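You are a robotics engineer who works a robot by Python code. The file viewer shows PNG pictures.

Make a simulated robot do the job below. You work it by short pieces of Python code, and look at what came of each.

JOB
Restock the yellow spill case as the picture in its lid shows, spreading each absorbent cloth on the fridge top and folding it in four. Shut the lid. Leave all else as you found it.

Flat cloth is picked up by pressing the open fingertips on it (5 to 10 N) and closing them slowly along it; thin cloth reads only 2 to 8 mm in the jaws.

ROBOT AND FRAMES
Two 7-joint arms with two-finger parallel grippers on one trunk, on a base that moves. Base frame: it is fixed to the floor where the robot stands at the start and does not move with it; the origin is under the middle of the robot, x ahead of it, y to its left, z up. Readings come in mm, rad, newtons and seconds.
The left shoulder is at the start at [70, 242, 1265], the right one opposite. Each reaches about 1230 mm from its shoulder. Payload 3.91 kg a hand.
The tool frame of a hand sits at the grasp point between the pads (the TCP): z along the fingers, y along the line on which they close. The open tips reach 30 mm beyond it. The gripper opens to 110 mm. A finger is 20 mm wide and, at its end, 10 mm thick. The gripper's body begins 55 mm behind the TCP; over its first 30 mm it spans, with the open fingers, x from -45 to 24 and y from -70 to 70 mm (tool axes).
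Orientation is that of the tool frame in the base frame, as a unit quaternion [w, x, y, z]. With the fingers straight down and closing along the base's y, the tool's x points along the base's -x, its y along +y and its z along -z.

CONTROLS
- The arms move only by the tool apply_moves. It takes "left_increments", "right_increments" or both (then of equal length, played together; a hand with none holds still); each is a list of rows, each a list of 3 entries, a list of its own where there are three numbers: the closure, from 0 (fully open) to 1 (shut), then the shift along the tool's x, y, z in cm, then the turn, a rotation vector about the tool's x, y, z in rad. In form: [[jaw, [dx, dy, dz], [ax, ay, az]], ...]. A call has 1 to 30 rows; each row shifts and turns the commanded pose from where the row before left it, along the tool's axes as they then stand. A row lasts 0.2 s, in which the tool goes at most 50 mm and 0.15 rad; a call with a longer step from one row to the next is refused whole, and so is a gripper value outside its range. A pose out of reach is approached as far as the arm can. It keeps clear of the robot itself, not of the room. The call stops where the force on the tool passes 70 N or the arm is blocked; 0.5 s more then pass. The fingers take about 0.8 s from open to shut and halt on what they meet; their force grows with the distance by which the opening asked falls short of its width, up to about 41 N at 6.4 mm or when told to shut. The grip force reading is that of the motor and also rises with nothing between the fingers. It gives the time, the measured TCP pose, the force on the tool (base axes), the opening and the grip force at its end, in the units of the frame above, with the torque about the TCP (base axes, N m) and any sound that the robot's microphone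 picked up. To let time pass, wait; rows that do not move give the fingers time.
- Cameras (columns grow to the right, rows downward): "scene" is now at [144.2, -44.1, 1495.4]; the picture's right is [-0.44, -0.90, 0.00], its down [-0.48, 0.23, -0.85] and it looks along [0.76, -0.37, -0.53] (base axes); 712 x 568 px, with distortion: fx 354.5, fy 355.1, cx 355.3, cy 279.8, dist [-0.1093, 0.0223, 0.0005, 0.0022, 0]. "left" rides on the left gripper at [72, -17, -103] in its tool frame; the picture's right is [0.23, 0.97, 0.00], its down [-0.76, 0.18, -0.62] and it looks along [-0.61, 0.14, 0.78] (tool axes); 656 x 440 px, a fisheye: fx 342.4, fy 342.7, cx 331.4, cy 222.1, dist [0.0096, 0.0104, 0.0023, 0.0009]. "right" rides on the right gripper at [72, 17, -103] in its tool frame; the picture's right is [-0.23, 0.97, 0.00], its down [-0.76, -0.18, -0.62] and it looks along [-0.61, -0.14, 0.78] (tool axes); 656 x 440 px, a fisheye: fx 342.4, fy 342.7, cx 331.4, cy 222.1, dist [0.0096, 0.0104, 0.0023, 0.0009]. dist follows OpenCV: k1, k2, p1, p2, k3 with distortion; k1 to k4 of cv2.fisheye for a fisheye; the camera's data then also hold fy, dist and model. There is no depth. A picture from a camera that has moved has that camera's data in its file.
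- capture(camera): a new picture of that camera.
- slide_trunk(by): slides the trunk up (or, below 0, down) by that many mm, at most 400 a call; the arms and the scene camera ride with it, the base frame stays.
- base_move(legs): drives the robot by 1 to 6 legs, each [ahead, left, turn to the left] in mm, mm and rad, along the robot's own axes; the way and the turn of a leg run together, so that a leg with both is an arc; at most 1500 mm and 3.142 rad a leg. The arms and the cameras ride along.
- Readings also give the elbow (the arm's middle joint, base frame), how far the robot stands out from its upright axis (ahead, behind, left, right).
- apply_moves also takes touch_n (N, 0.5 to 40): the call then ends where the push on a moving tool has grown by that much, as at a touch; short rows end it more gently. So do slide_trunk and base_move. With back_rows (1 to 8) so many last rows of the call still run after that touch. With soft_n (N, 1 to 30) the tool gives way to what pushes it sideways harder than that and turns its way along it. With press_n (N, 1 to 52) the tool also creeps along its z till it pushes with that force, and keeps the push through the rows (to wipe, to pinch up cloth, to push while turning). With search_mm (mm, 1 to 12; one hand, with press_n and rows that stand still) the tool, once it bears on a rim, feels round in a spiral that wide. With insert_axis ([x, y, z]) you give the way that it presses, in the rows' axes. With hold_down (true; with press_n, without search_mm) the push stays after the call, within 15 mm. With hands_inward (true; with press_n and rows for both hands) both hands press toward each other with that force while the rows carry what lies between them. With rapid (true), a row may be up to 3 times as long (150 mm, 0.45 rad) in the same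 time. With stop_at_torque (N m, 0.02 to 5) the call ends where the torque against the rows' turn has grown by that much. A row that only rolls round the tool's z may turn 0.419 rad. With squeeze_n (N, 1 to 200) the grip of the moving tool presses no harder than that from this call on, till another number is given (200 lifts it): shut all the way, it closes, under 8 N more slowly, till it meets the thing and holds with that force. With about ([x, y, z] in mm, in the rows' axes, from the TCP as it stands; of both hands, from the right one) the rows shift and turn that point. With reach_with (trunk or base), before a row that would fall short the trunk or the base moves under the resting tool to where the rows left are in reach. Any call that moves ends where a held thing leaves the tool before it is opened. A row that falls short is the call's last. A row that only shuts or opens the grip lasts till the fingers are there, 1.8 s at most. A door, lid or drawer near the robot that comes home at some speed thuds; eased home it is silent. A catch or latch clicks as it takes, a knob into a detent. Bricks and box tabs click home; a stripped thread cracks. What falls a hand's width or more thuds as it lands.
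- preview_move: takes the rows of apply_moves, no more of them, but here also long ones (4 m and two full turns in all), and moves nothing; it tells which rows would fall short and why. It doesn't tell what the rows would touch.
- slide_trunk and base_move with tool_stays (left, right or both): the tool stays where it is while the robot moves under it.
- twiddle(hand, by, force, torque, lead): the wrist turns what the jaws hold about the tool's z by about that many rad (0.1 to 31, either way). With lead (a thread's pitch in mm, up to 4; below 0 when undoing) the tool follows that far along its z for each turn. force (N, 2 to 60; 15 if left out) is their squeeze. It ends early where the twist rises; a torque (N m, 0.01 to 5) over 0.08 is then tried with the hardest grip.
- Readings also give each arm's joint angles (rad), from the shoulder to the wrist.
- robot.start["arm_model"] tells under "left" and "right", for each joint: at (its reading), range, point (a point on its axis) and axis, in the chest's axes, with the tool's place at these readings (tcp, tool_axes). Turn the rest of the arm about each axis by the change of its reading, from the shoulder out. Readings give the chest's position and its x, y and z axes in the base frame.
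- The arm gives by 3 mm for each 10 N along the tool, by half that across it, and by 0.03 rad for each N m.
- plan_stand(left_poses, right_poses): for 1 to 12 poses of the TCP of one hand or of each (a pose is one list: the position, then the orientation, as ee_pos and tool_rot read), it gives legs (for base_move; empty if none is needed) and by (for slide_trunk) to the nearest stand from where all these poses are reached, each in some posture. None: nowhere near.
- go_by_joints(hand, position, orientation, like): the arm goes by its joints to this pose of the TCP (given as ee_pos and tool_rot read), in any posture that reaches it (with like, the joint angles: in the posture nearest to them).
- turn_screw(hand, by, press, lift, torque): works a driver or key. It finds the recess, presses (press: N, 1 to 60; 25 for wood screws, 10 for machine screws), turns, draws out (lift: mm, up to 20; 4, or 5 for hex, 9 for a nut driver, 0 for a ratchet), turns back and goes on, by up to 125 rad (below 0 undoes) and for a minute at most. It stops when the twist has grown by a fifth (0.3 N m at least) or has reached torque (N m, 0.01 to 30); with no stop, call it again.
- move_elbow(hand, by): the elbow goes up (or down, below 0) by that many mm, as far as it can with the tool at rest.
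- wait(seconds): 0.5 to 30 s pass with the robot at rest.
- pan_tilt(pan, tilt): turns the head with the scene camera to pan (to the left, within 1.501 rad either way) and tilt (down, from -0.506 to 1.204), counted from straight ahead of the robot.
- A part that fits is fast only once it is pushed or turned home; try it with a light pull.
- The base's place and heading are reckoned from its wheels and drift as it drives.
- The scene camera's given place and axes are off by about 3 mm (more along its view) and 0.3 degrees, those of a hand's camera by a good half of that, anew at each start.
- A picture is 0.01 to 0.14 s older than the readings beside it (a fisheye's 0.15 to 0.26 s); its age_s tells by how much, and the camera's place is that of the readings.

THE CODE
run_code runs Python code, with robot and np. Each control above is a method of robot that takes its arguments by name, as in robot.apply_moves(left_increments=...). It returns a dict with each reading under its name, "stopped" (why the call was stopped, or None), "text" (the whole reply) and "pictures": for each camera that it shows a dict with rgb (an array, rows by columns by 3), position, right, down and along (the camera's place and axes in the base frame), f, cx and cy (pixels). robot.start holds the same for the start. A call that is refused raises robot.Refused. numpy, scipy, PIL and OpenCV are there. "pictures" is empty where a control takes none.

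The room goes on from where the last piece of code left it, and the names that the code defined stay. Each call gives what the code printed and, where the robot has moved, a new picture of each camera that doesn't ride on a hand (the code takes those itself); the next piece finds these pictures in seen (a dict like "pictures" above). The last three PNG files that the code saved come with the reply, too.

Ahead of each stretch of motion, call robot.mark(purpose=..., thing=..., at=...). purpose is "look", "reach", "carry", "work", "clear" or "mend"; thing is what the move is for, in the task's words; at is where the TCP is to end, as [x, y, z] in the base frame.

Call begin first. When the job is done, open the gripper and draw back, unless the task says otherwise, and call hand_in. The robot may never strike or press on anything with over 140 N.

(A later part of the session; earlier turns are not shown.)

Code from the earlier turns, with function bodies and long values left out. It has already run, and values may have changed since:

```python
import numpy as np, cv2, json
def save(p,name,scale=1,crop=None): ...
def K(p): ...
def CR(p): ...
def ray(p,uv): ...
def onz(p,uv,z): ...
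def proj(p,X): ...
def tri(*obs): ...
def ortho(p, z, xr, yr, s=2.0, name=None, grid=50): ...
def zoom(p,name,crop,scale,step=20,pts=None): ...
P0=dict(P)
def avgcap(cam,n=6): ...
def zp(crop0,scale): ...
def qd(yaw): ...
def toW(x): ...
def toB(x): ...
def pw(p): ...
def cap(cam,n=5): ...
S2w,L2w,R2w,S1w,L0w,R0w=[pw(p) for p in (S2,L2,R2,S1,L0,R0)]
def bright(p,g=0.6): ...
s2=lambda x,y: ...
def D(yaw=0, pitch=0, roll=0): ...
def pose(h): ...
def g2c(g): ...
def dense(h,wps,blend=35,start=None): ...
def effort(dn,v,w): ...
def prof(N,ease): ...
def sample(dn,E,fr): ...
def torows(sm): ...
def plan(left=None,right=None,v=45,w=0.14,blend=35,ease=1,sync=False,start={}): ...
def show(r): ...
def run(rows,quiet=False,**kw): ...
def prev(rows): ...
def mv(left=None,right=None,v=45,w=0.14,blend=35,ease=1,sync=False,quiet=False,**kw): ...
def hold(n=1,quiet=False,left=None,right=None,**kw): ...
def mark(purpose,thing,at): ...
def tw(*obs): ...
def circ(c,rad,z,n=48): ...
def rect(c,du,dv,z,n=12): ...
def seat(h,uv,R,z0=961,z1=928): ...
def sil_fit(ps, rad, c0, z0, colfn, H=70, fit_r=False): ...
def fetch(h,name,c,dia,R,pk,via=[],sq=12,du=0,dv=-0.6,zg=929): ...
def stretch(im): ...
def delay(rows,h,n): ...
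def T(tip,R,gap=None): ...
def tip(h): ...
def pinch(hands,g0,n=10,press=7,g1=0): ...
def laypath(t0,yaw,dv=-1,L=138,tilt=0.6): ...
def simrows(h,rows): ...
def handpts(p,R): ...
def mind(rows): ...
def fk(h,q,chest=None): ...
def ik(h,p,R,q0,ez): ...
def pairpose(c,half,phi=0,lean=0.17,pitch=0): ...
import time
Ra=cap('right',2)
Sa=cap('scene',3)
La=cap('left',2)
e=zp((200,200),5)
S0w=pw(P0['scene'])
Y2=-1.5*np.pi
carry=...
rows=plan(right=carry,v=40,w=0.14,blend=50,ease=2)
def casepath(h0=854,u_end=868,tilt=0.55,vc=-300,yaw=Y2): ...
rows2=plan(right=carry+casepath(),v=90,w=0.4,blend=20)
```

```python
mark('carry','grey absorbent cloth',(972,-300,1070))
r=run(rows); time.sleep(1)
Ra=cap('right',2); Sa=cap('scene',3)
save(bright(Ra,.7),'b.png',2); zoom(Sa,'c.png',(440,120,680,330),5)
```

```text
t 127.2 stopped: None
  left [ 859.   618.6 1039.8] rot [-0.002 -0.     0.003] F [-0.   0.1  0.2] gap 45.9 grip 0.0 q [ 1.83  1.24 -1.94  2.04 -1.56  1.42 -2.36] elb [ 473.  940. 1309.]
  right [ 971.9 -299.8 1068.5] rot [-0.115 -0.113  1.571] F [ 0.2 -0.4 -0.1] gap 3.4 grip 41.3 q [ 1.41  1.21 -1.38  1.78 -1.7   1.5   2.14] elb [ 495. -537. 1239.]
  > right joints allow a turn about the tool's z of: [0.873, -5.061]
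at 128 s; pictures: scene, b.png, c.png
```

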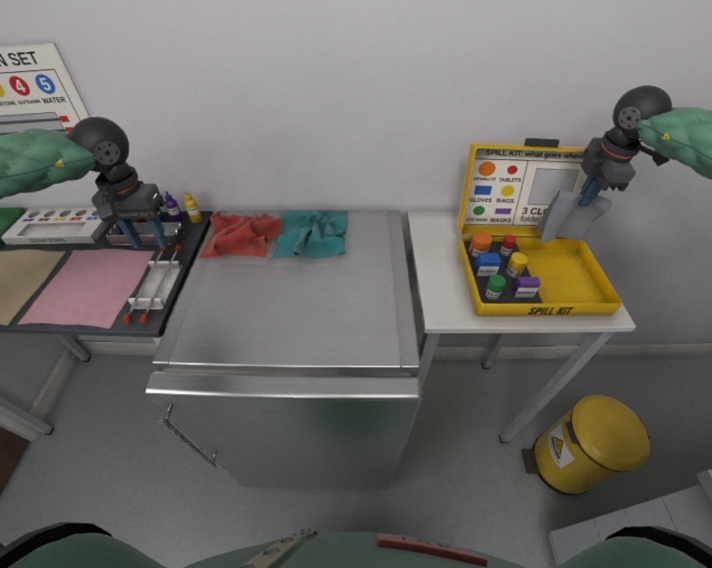

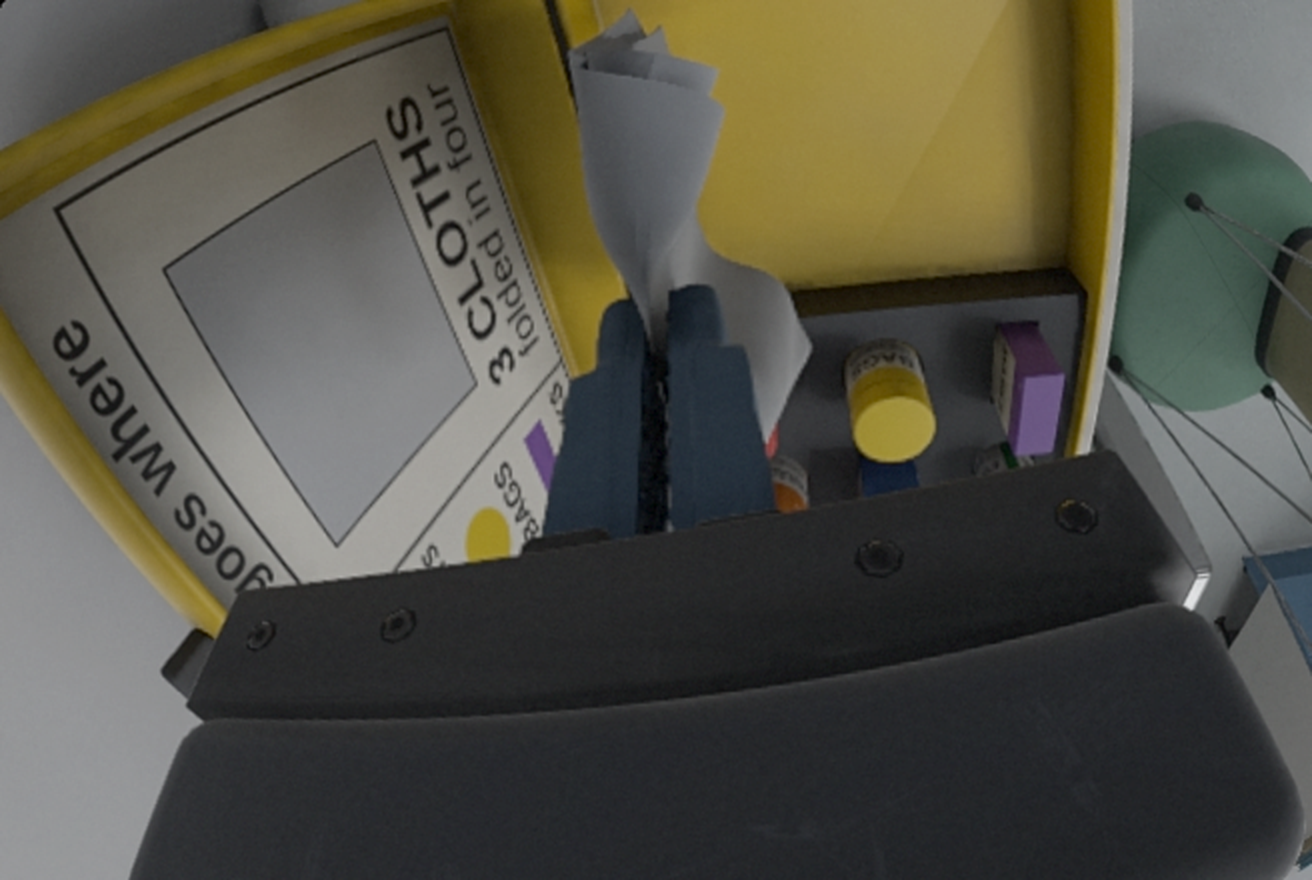

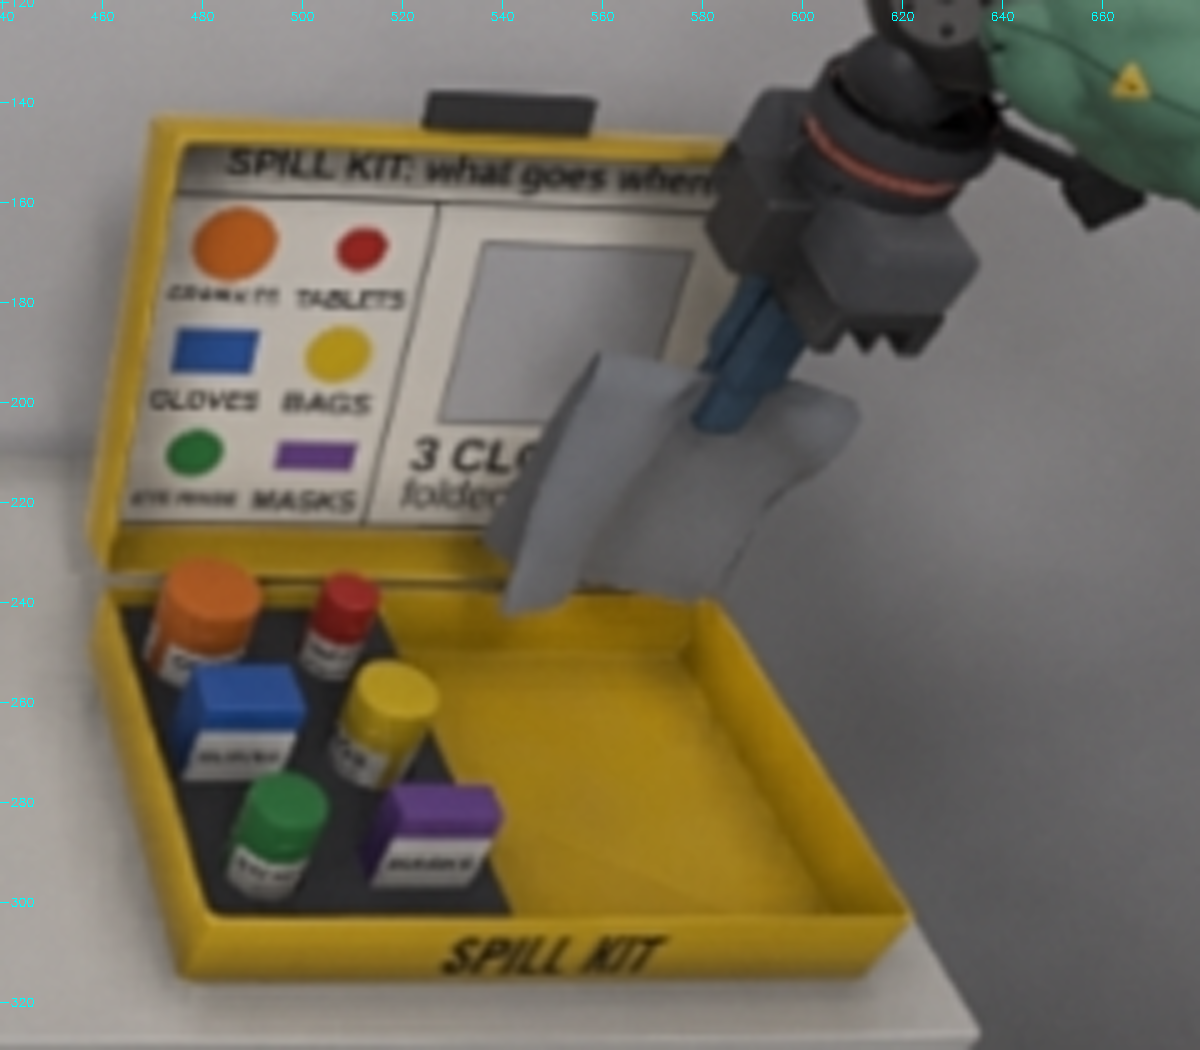

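```python
e=zp((440,120),5)
print('left bottom near',tri((Sa,e(503,613)),(Ra,s2(812,346))))
print('right bottom',tri((Sa,e(712,600)),(Ra,s2(630,10))))
print('far-left bottom',[onz(Sa,e(484,537),z).round() for z in (930,940,950)], tip('right'))
```

```text
left bottom near (array([ 947.9, -231.7,  944.1]), [1.2, 1.2])
right bottom (array([ 989.9, -365.2,  920.3]), [1.1, 1.1])
far-left bottom [array([1023., -254.,  930.]), array([1011., -246.,  940.]), array([ 998., -237.,  950.])] [ 976.2077351  -299.86336597 1038.81312454]
at 128 s; pictures: none, as the robot has not moved
```

```python
def casepath(h0=854,u_end=868,tilt=0.55,vc=-299,yaw=Y2):
    return [T((u_end+du,vc,h0+h),D(yaw,tilt*f)) for du,h,f in ((102,128,.36),(84,97,.48),(48,64,.68),(17,35,.9),(0,14,1))]
mark('carry','grey absorbent cloth',(852,-299,894))
r=mv(right=casepath(),v=17,w=0.1,blend=20,ease=2)
Ra=cap('right',3); Sa=cap('scene',3)
save(bright(Ra,.7),'b.png',2); zoom(Sa,'c.png',(440,160,680,340),5)
```

```text
t 131.1 stopped: None
  left [ 859.   618.5 1039.9] rot [-0.002 -0.     0.003] F [-0.2  0.2  0.3] gap 45.9 grip 0.0 q [ 1.83  1.23 -1.94  2.03 -1.56  1.41 -2.36] elb [ 474.  940. 1309.]
  right [ 852.2 -299.2  893.3] rot [-0.43  -0.433  1.527] F [ 1.1 -0.1  0.6] gap 3.4 grip 40.7 q [ 1.09  1.45 -1.5   2.11 -2.3   0.87  2.51] elb [ 363. -576. 1224.]
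  > right joints allow a turn about the tool's z of: [0.524, -5.585]
at 131 s; pictures: scene, b.png, c.png
```

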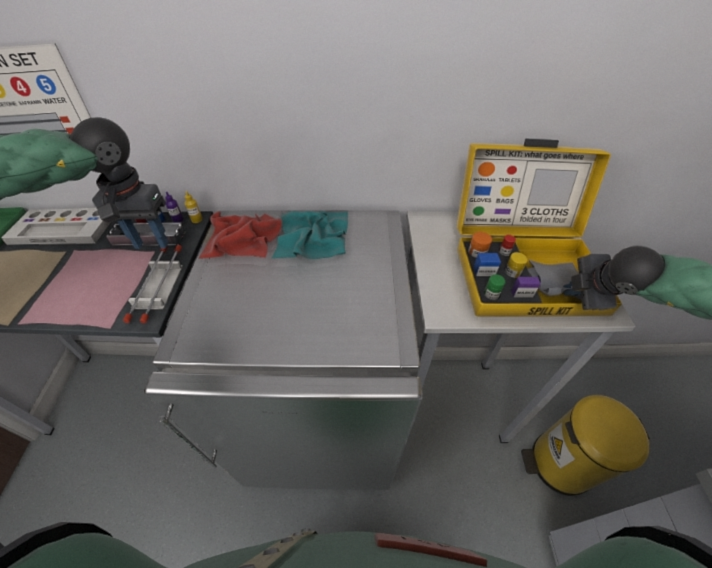

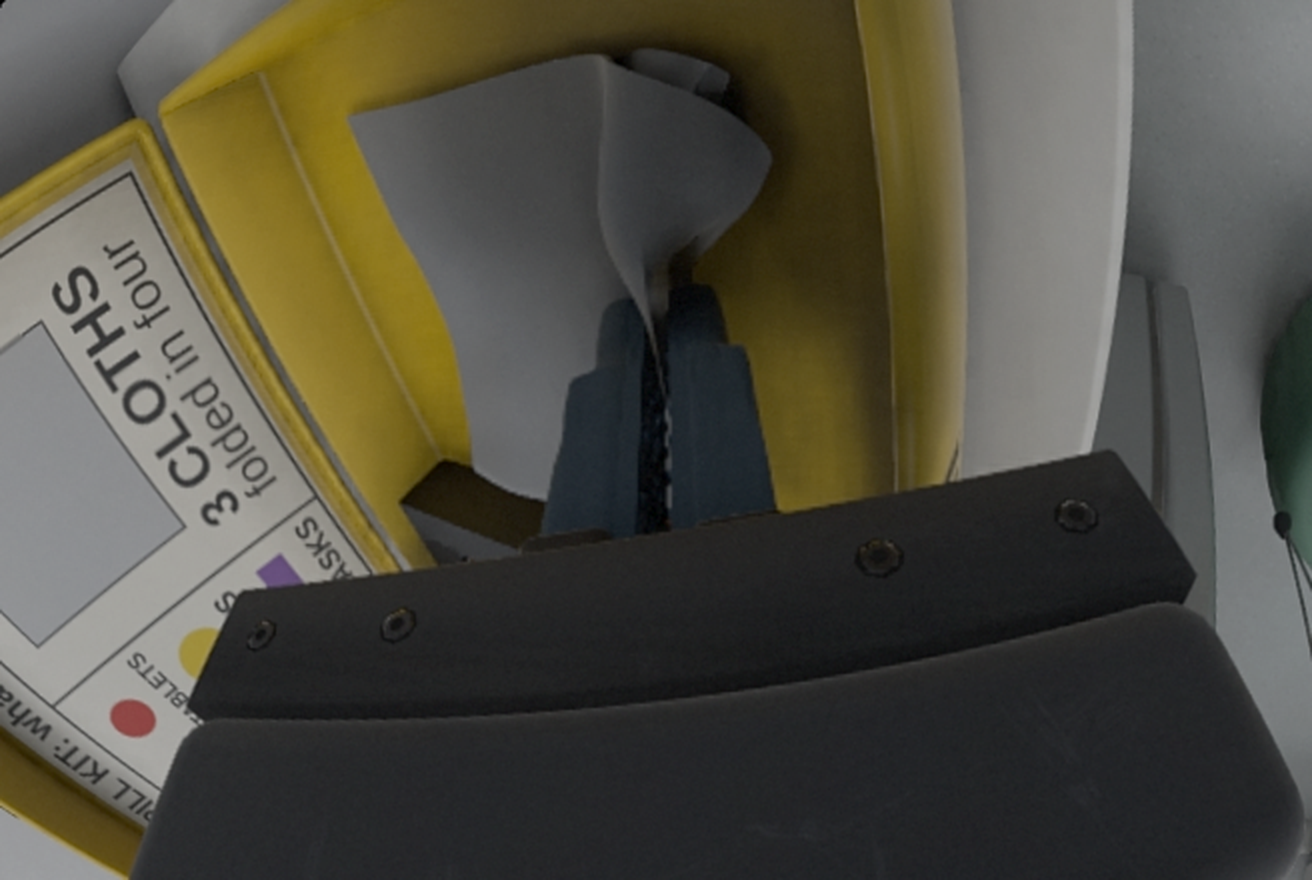

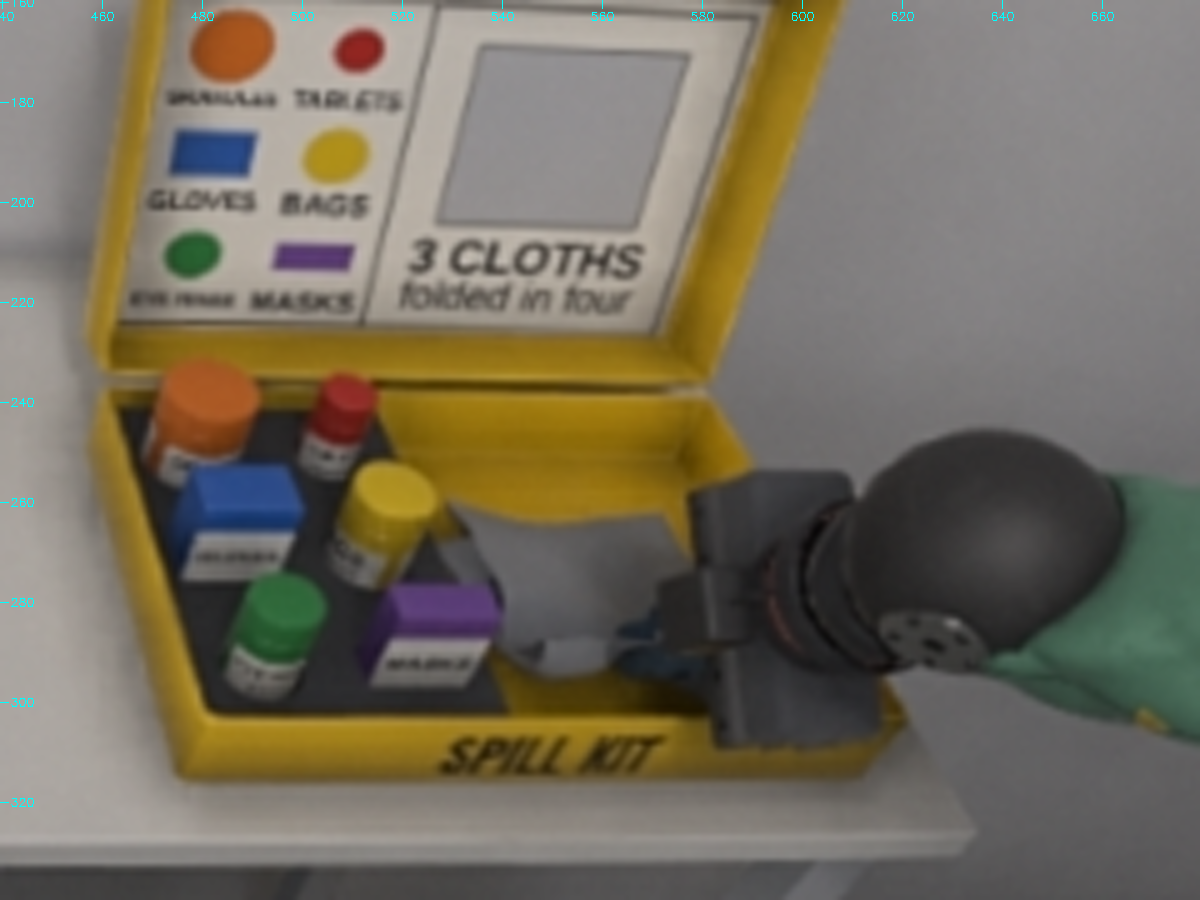

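```python
def release_case(gap=20):
    p,R=pose('right')
    mark('clear','absorbent cloth',(830,-290,1020))
    hold(3,right=gap,quiet=True)
    b1=p-R.apply([0,0,40])
    return mv(right=[(b1,R,gap),(b1+[-22,0,40],R,gap),((850,-290,1030),D(Y2+0.35,0.15),40)],v=28,blend=20,ease=2)
r=release_case()
Ra=cap('right',3); Sa=cap('scene',5)
save(bright(Ra,.7),'b.png',2); zoom(Sa,'c.png',(440,160,680,340),5)
ortho(bright(Ra,.7),860,(790,1040),(-410,-180),4,'a.png');
```

```text
t 134.4 stopped: None
  left [ 859.3  618.4 1039.7] rot [-0.002 -0.     0.003] F [-0.   0.3  0.3] gap 45.9 grip 0.1 q [ 1.83  1.23 -1.94  2.03 -1.56  1.41 -2.36] elb [ 473.  939. 1309.]
  right [ 850.3 -289.  1030.4] rot [-0.145 -0.104  1.916] F [ 0.3 -0.5 -0.2] gap 38.4 grip 0.1 q [ 1.31  1.39 -1.38  2.06 -1.74  1.41  1.9 ] elb [ 398. -570. 1242.]
  > right joints allow a turn about the tool's z of: [1.047, -4.887]
at 134 s; pictures: scene, b.png, c.png, a.png
```

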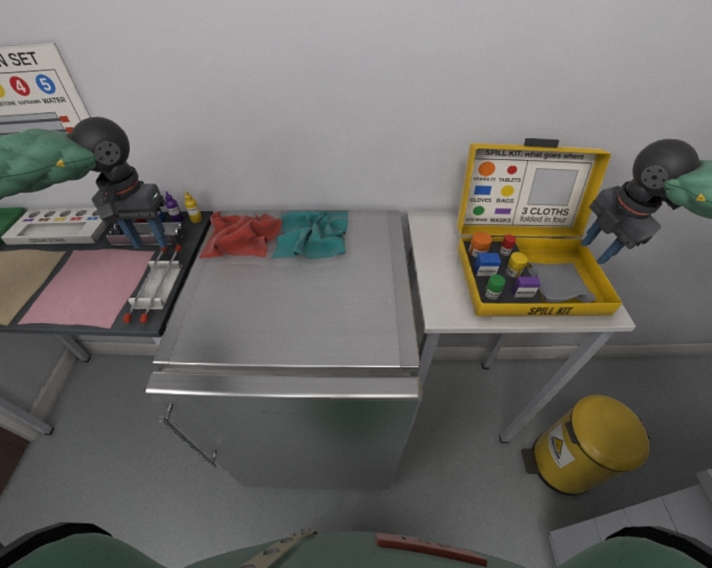

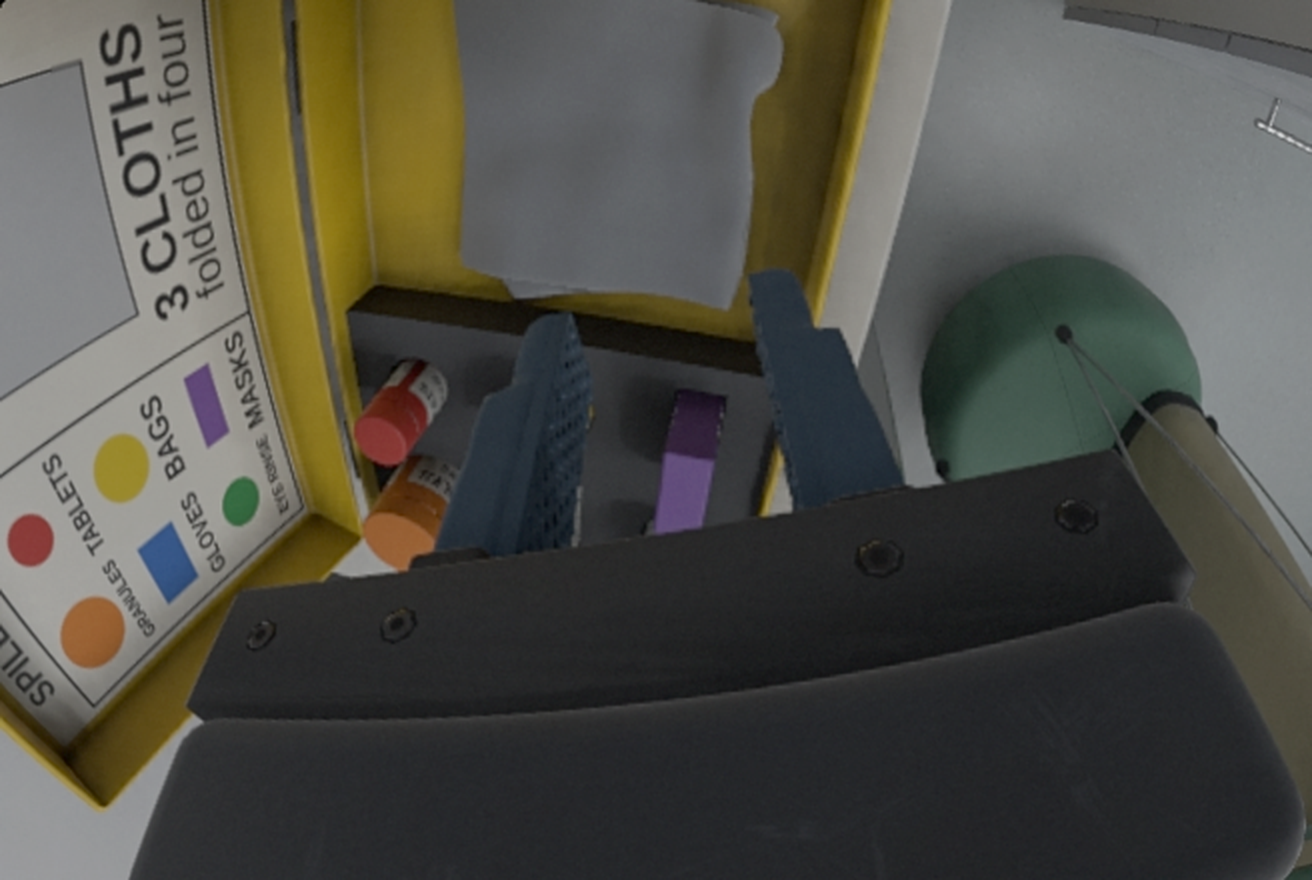

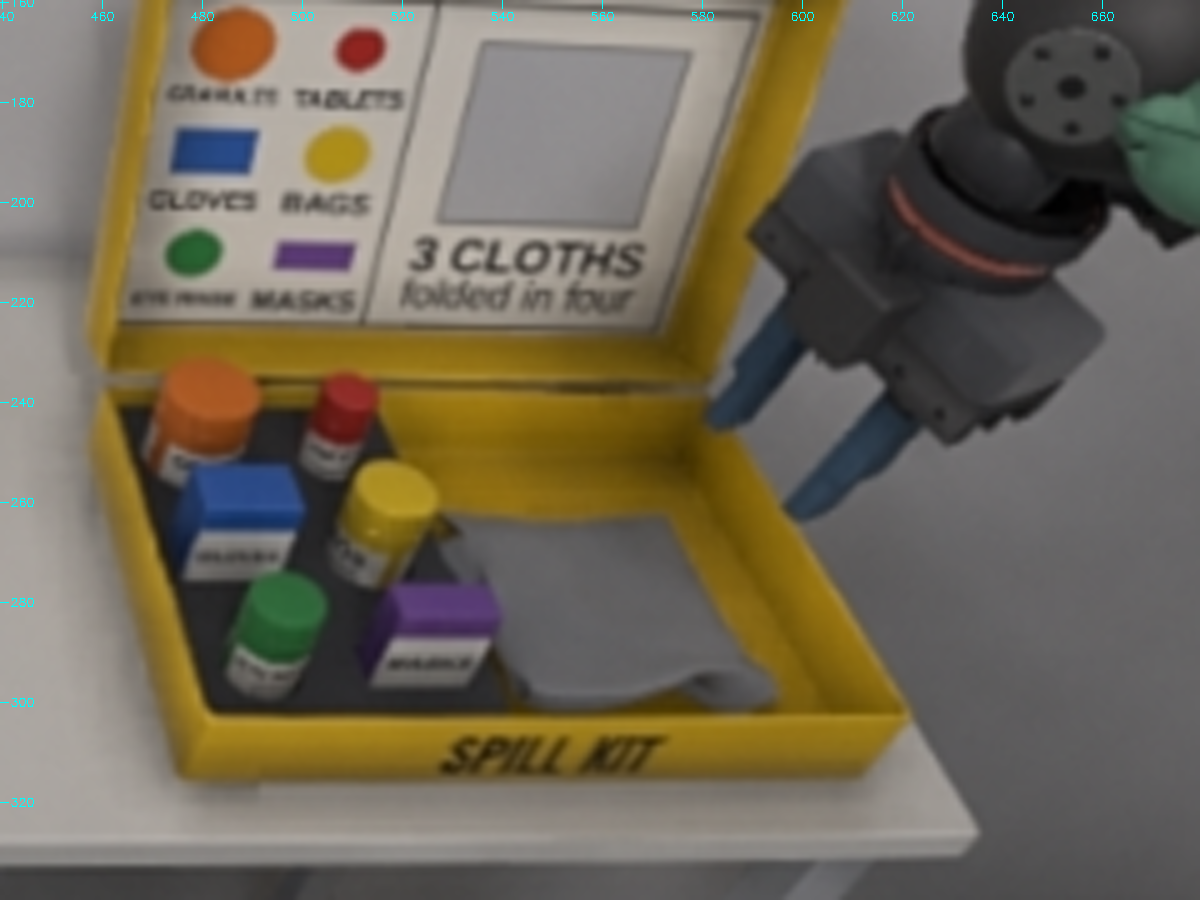

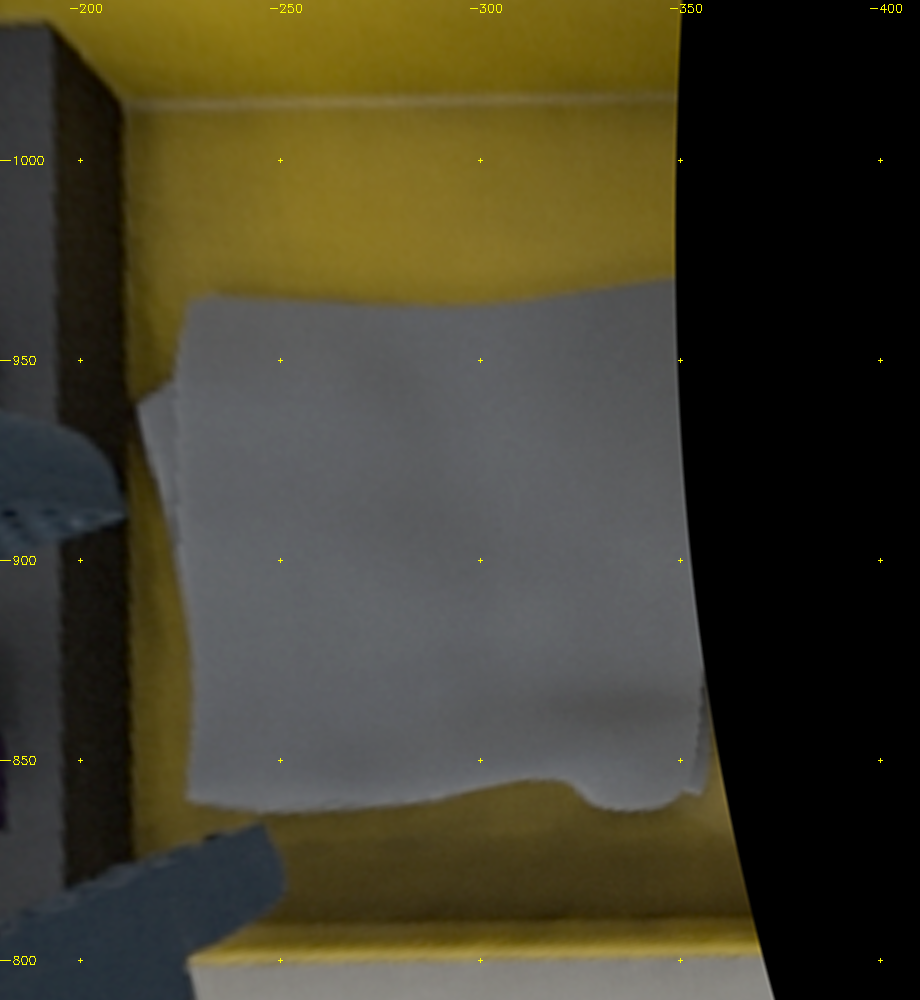

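```python
mark('reach','teal absorbent cloth',(1025,242,950))
H=np.pi/2
rr=plan(right=[((890,-20,1030),D(-3.1,0.05),36),((1015,225,1000),D(-1.75),36),((1025,242,950),D(-H),36)],v=45,w=0.145,blend=50)
rl=plan(left=[((1005,540,1000),D(H),36)],v=30,w=0.12)
rows=delay({**rl,**rr},'left',6); print(mind(rows)); prev(rows)
r=run(rows)
Ra=cap('right',4); La=cap('left',4); Sa=cap('scene',4)
ortho(bright(Ra,.7),855,(960,1130),(180,340),6,'a.png',grid=10)
ortho(bright(La,.7),855,(950,1200),(400,640),4,'b.png',grid=10)
save(bright(Ra,.7),'c.png',2)
```

```text
[753, 718, 685, 653, 622, 592, 560, 527, 497, 462, 430, 401, 373, 341, 310, 272, 233, 195, 155, 126, 120]
21 rows: every row is in reach
t 139.7 stopped: None
  left [1004.8  541.3  999.6] rot [0.002 0.002 1.573] F [ 0.2  0.4 -0.1] gap 36.9 grip 0.0 q [ 1.74  0.92 -1.94  1.72 -1.5   1.33 -0.8 ] elb [ 618.  850. 1315.]
  right [1026.9  240.8  949.3] rot [-0.002 -0.005 -1.575] F [ 0.3 -0.4  0.4] gap 35.4 grip 0.1 q [ 1.4   0.37 -1.56  1.52 -1.74  1.52 -0.41] elb [ 779. -202. 1181.]
  > left joints allow a turn about the tool's z of: [2.094, -3.84]
  > right joints allow a turn about the tool's z of: [3.491, -2.443]
at 140 s; pictures: scene, a.png, b.png, c.png
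```

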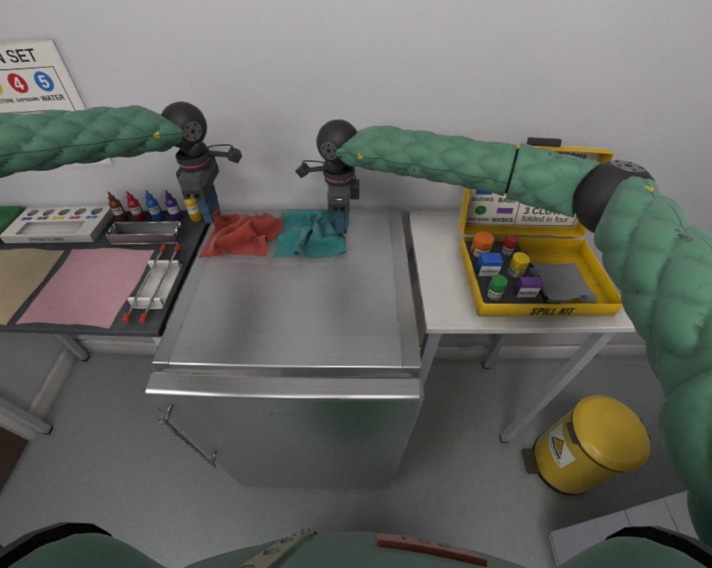

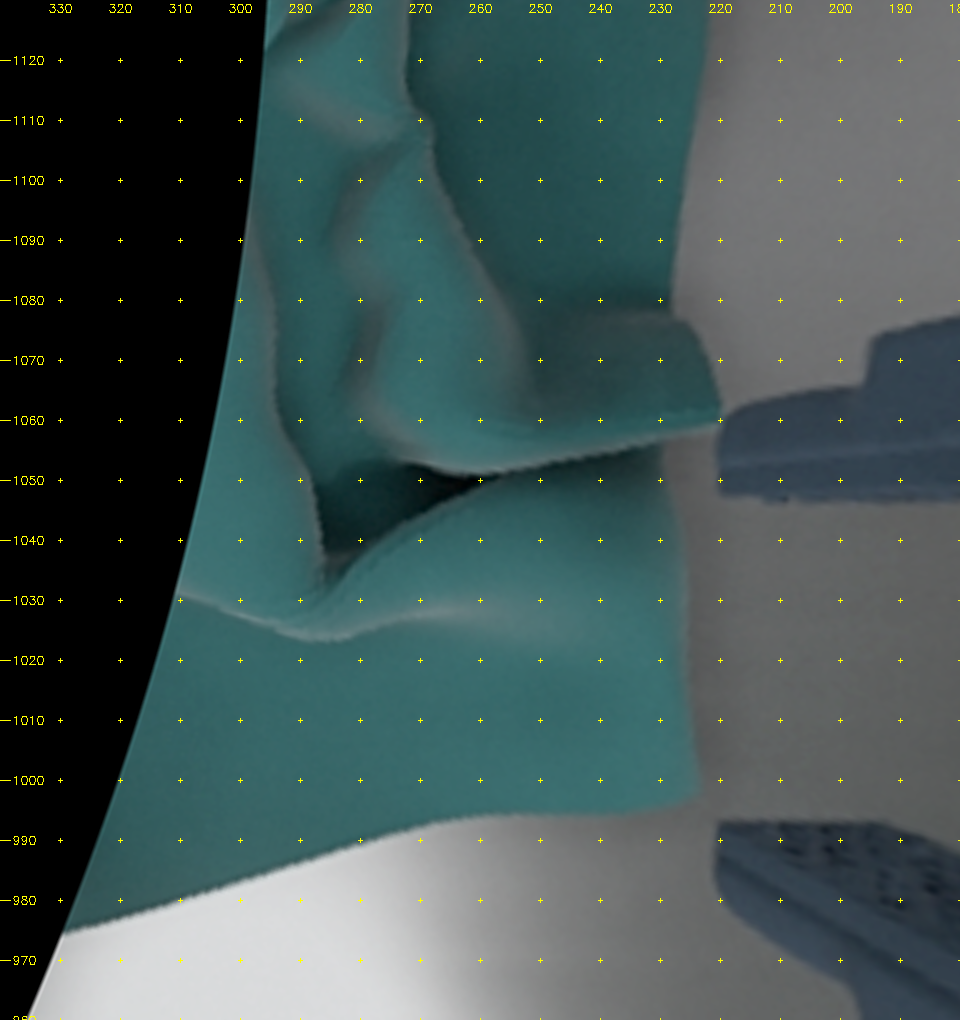

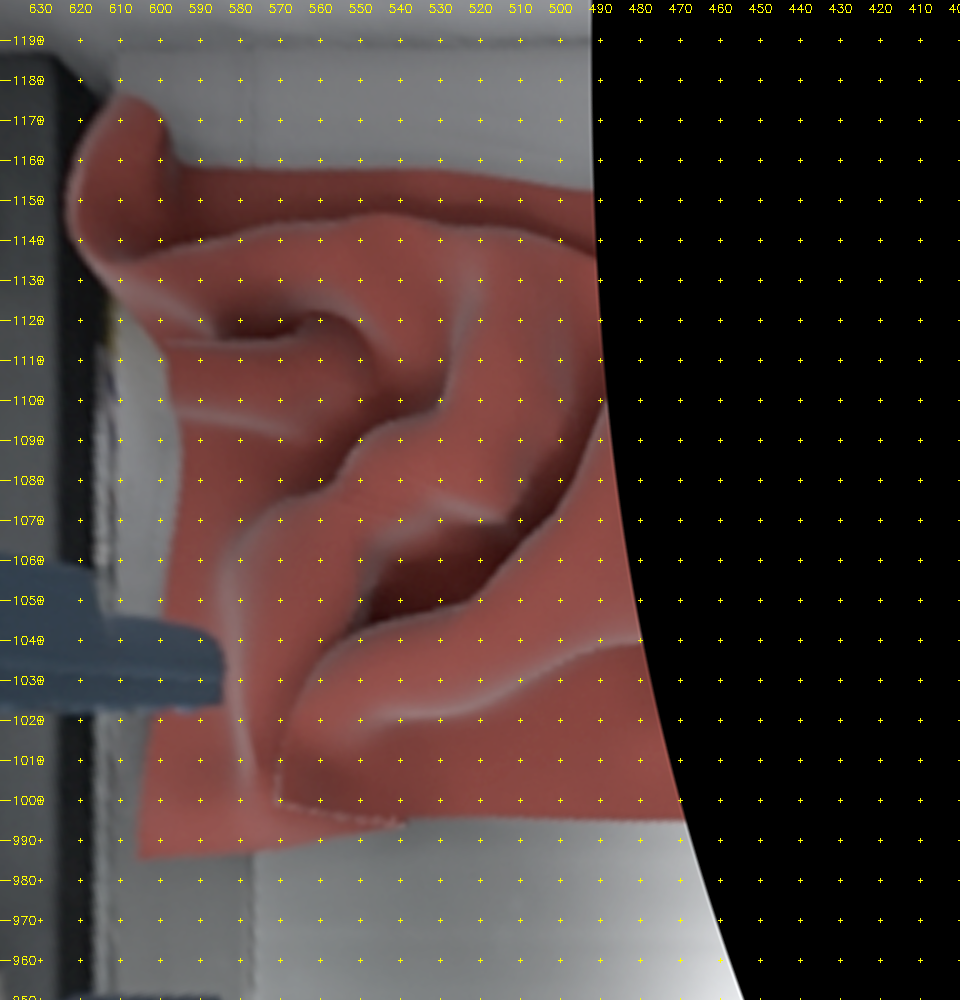

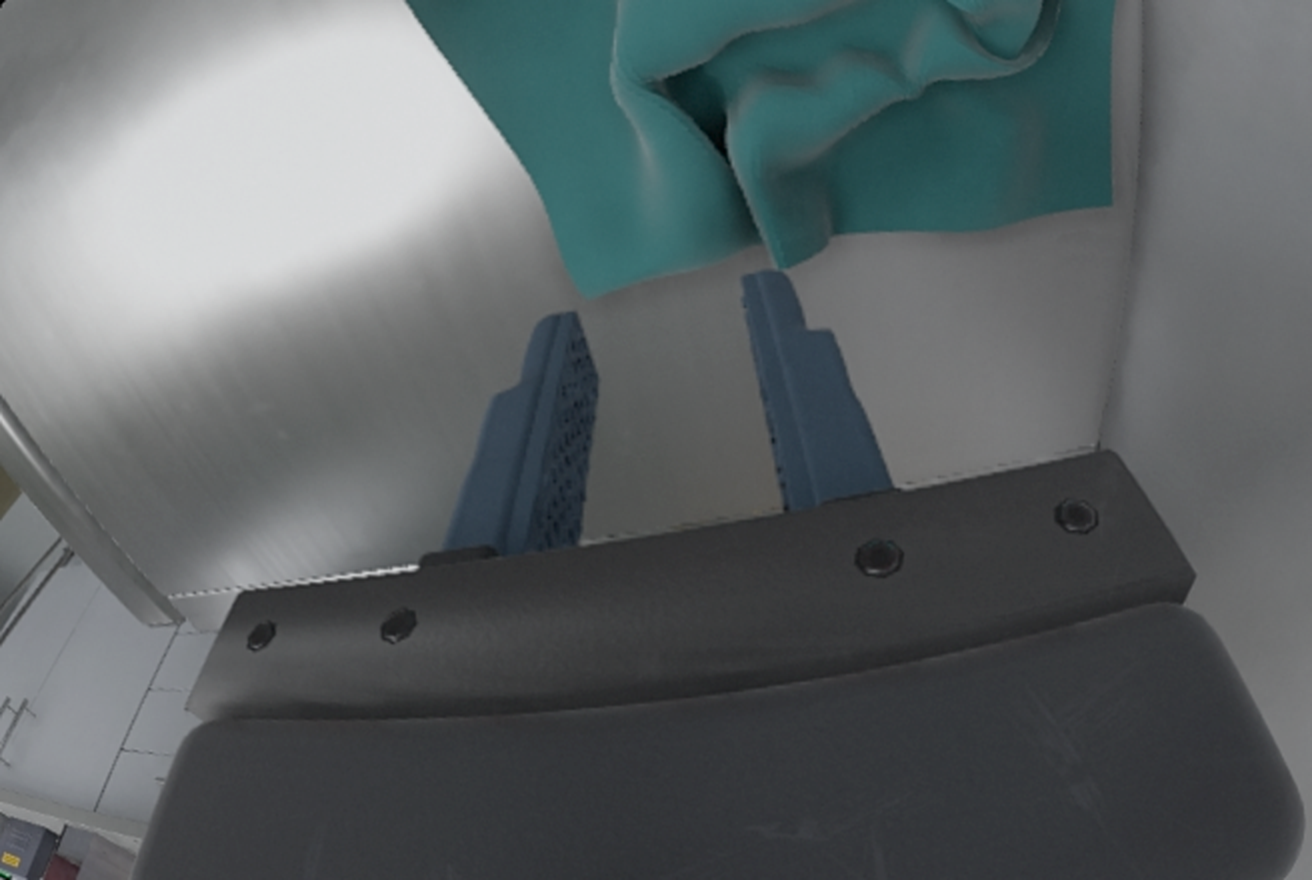

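```python
d_=ray(Sa,(295.5,170))[0]; X=Sa['position']+d_*(1044-Sa['position'][0])/d_[0]; print('camera tip',X.round(),X-pose('right')[0])
d_=ray(Sa,(242.5,155))[0]; X=Sa['position']+d_*(1022-Sa['position'][0])/d_[0]; print('camera tip',X.round(),X-pose('left')[0])
mark('reach','teal absorbent cloth, near right corner',(1023.5,242,882))
r=mv(right=[((1023,242,915),D(-H),34),((1023,242,885),)],v=25,quiet=True)
mark('work','teal absorbent cloth',(1023.5,242,882))
r=hold(3,right=34,press_n=7,quiet=True)
r=pinch(['right'],34,n=7)
Ra=cap('right',3); Sa=cap('scene',4)
save(bright(Ra,.7),'b.png',2); zoom(Sa,'c.png',(190,170,390,300),6)
```

```text
camera tip [1044.  335. 1067.] [ 17.14273805  94.68066851 117.67263202]
camera tip [1022.  439. 1117.] [  17.1550511  -102.12537638  117.33110117]
t 150.3 stopped: None
  left [1004.7  541.3  999.9] rot [0.002 0.002 1.573] F [0.1 0.1 0. ] gap 36.9 grip 0.0 q [ 1.74  0.92 -1.94  1.72 -1.5   1.33 -0.8 ] elb [ 618.  850. 1315.]
  right [1023.2  242.2  883.1] rot [ 0.002  0.002 -1.575] F [ 1.1 -1.1  6.8] gap 6.6 grip 16.2 q [ 1.34  0.36 -1.59  1.48 -1.79  1.45 -0.42] elb [ 775. -197. 1147.]
  > right joints allow a turn about the tool's z of: [3.491, -2.443]
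at 150 s; pictures: scene, b.png, c.png
```

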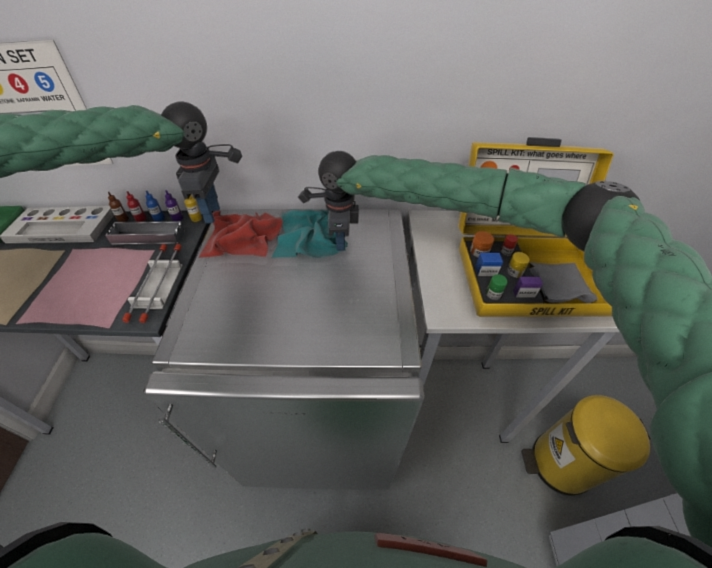

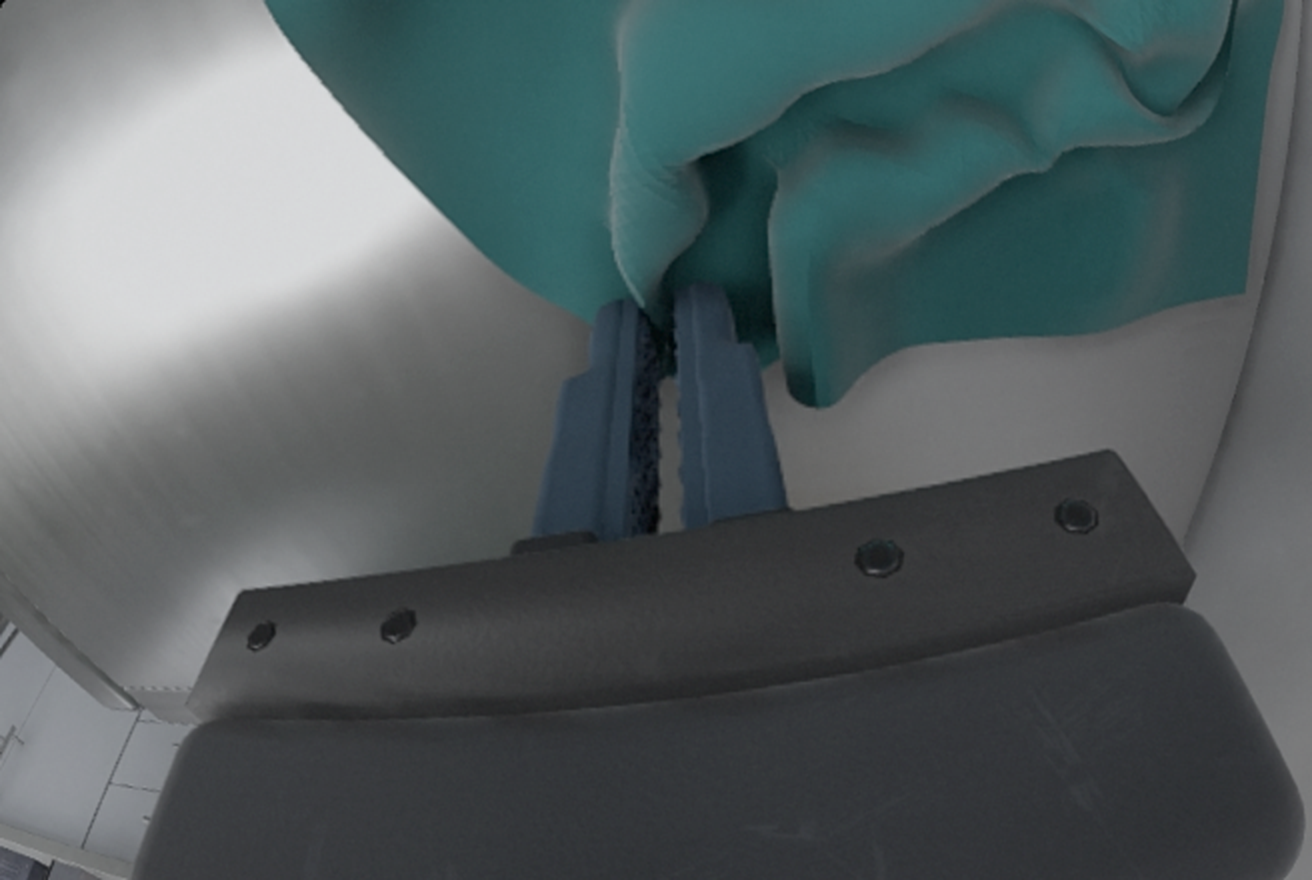

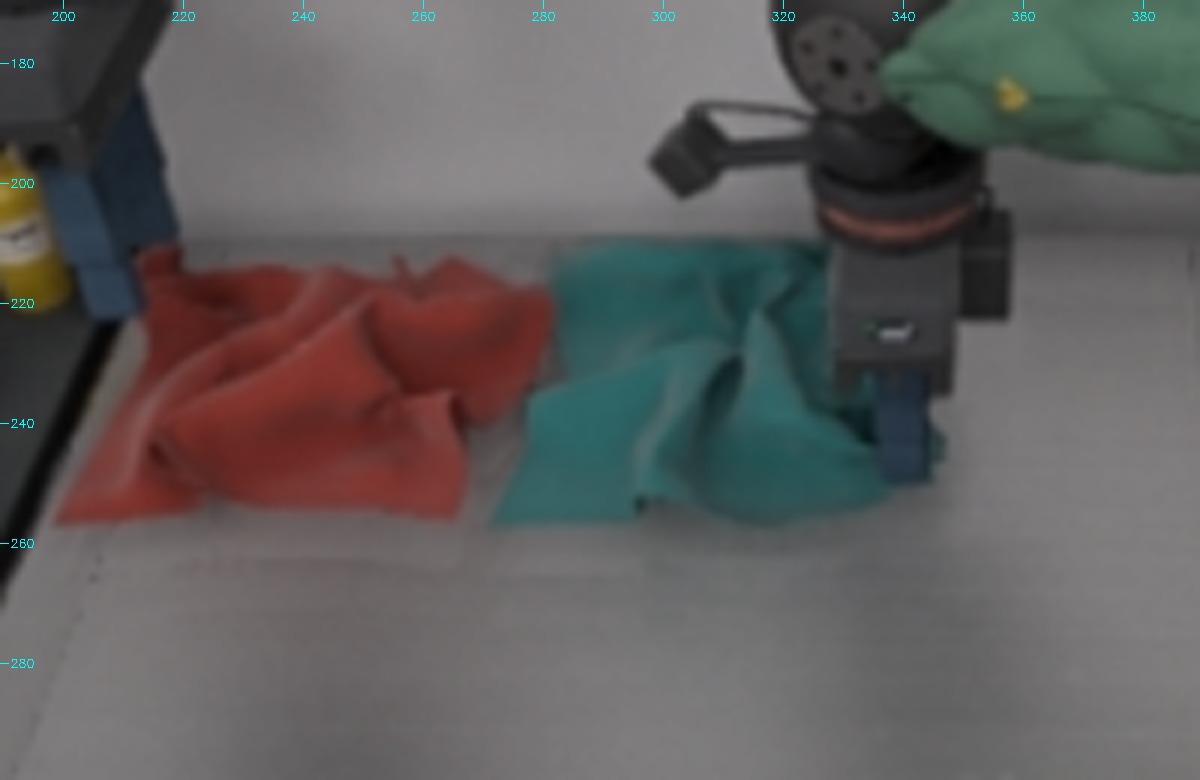

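```python
mark('work','teal absorbent cloth, spreading',(1021,195,894))
r=hold(2,right=0,squeeze_n=200,quiet=True); print(r['right_finger_gap'],r['right_finger_force'])
rr=plan(right=[T((1022,232,864),D(-H,0,0.1),0),T((1020,207,868),D(-H,0,0.4),0)],v=15,w=0.08)
rl=plan(left=[((1014,410,985),D(H),34),((1014,399,945),)],v=30)
rows=delay({**rl,**rr},'left',3); print(mind(rows)); prev(rows)
mark('reach','teal absorbent cloth, near left corner',(1014,399,945))
r=run(rows)
Ra=cap('right',3); La=cap('left',4); Sa=cap('scene',4)
ortho(bright(La,.7),852,(950,1120),(310,470),6,'a.png',grid=10)
zoom(Sa,'c.png',(190,170,390,300),6)
```

```text
6.6 16.2
[161, 168, 180, 180, 168, 150, 123, 97, 73, 64]
10 rows: every row is in reach
t 153.3 stopped: None
  left [1013.9  398.2  944.6] rot [-0.002 -0.005  1.573] F [-0.5  0.1  0.1] gap 33.9 grip 0.1 q [ 1.68  0.7  -1.95  1.7  -1.54  1.25 -0.6 ] elb [ 698.  765. 1297.]
  right [1019.4  195.1  892.4] rot [ 0.308  0.313 -1.547] F [ 0.4 -0.2  0. ] gap 2.2 grip 40.8 q [ 1.22  0.54 -1.43  1.6  -1.66  1.2  -0.58] elb [ 724. -290. 1104.]
  > left joints allow a turn about the tool's z of: [2.269, -3.665]
  > right joints allow a turn about the tool's z of: [3.665, -2.269]
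at 153 s; pictures: scene, a.png, c.png
```

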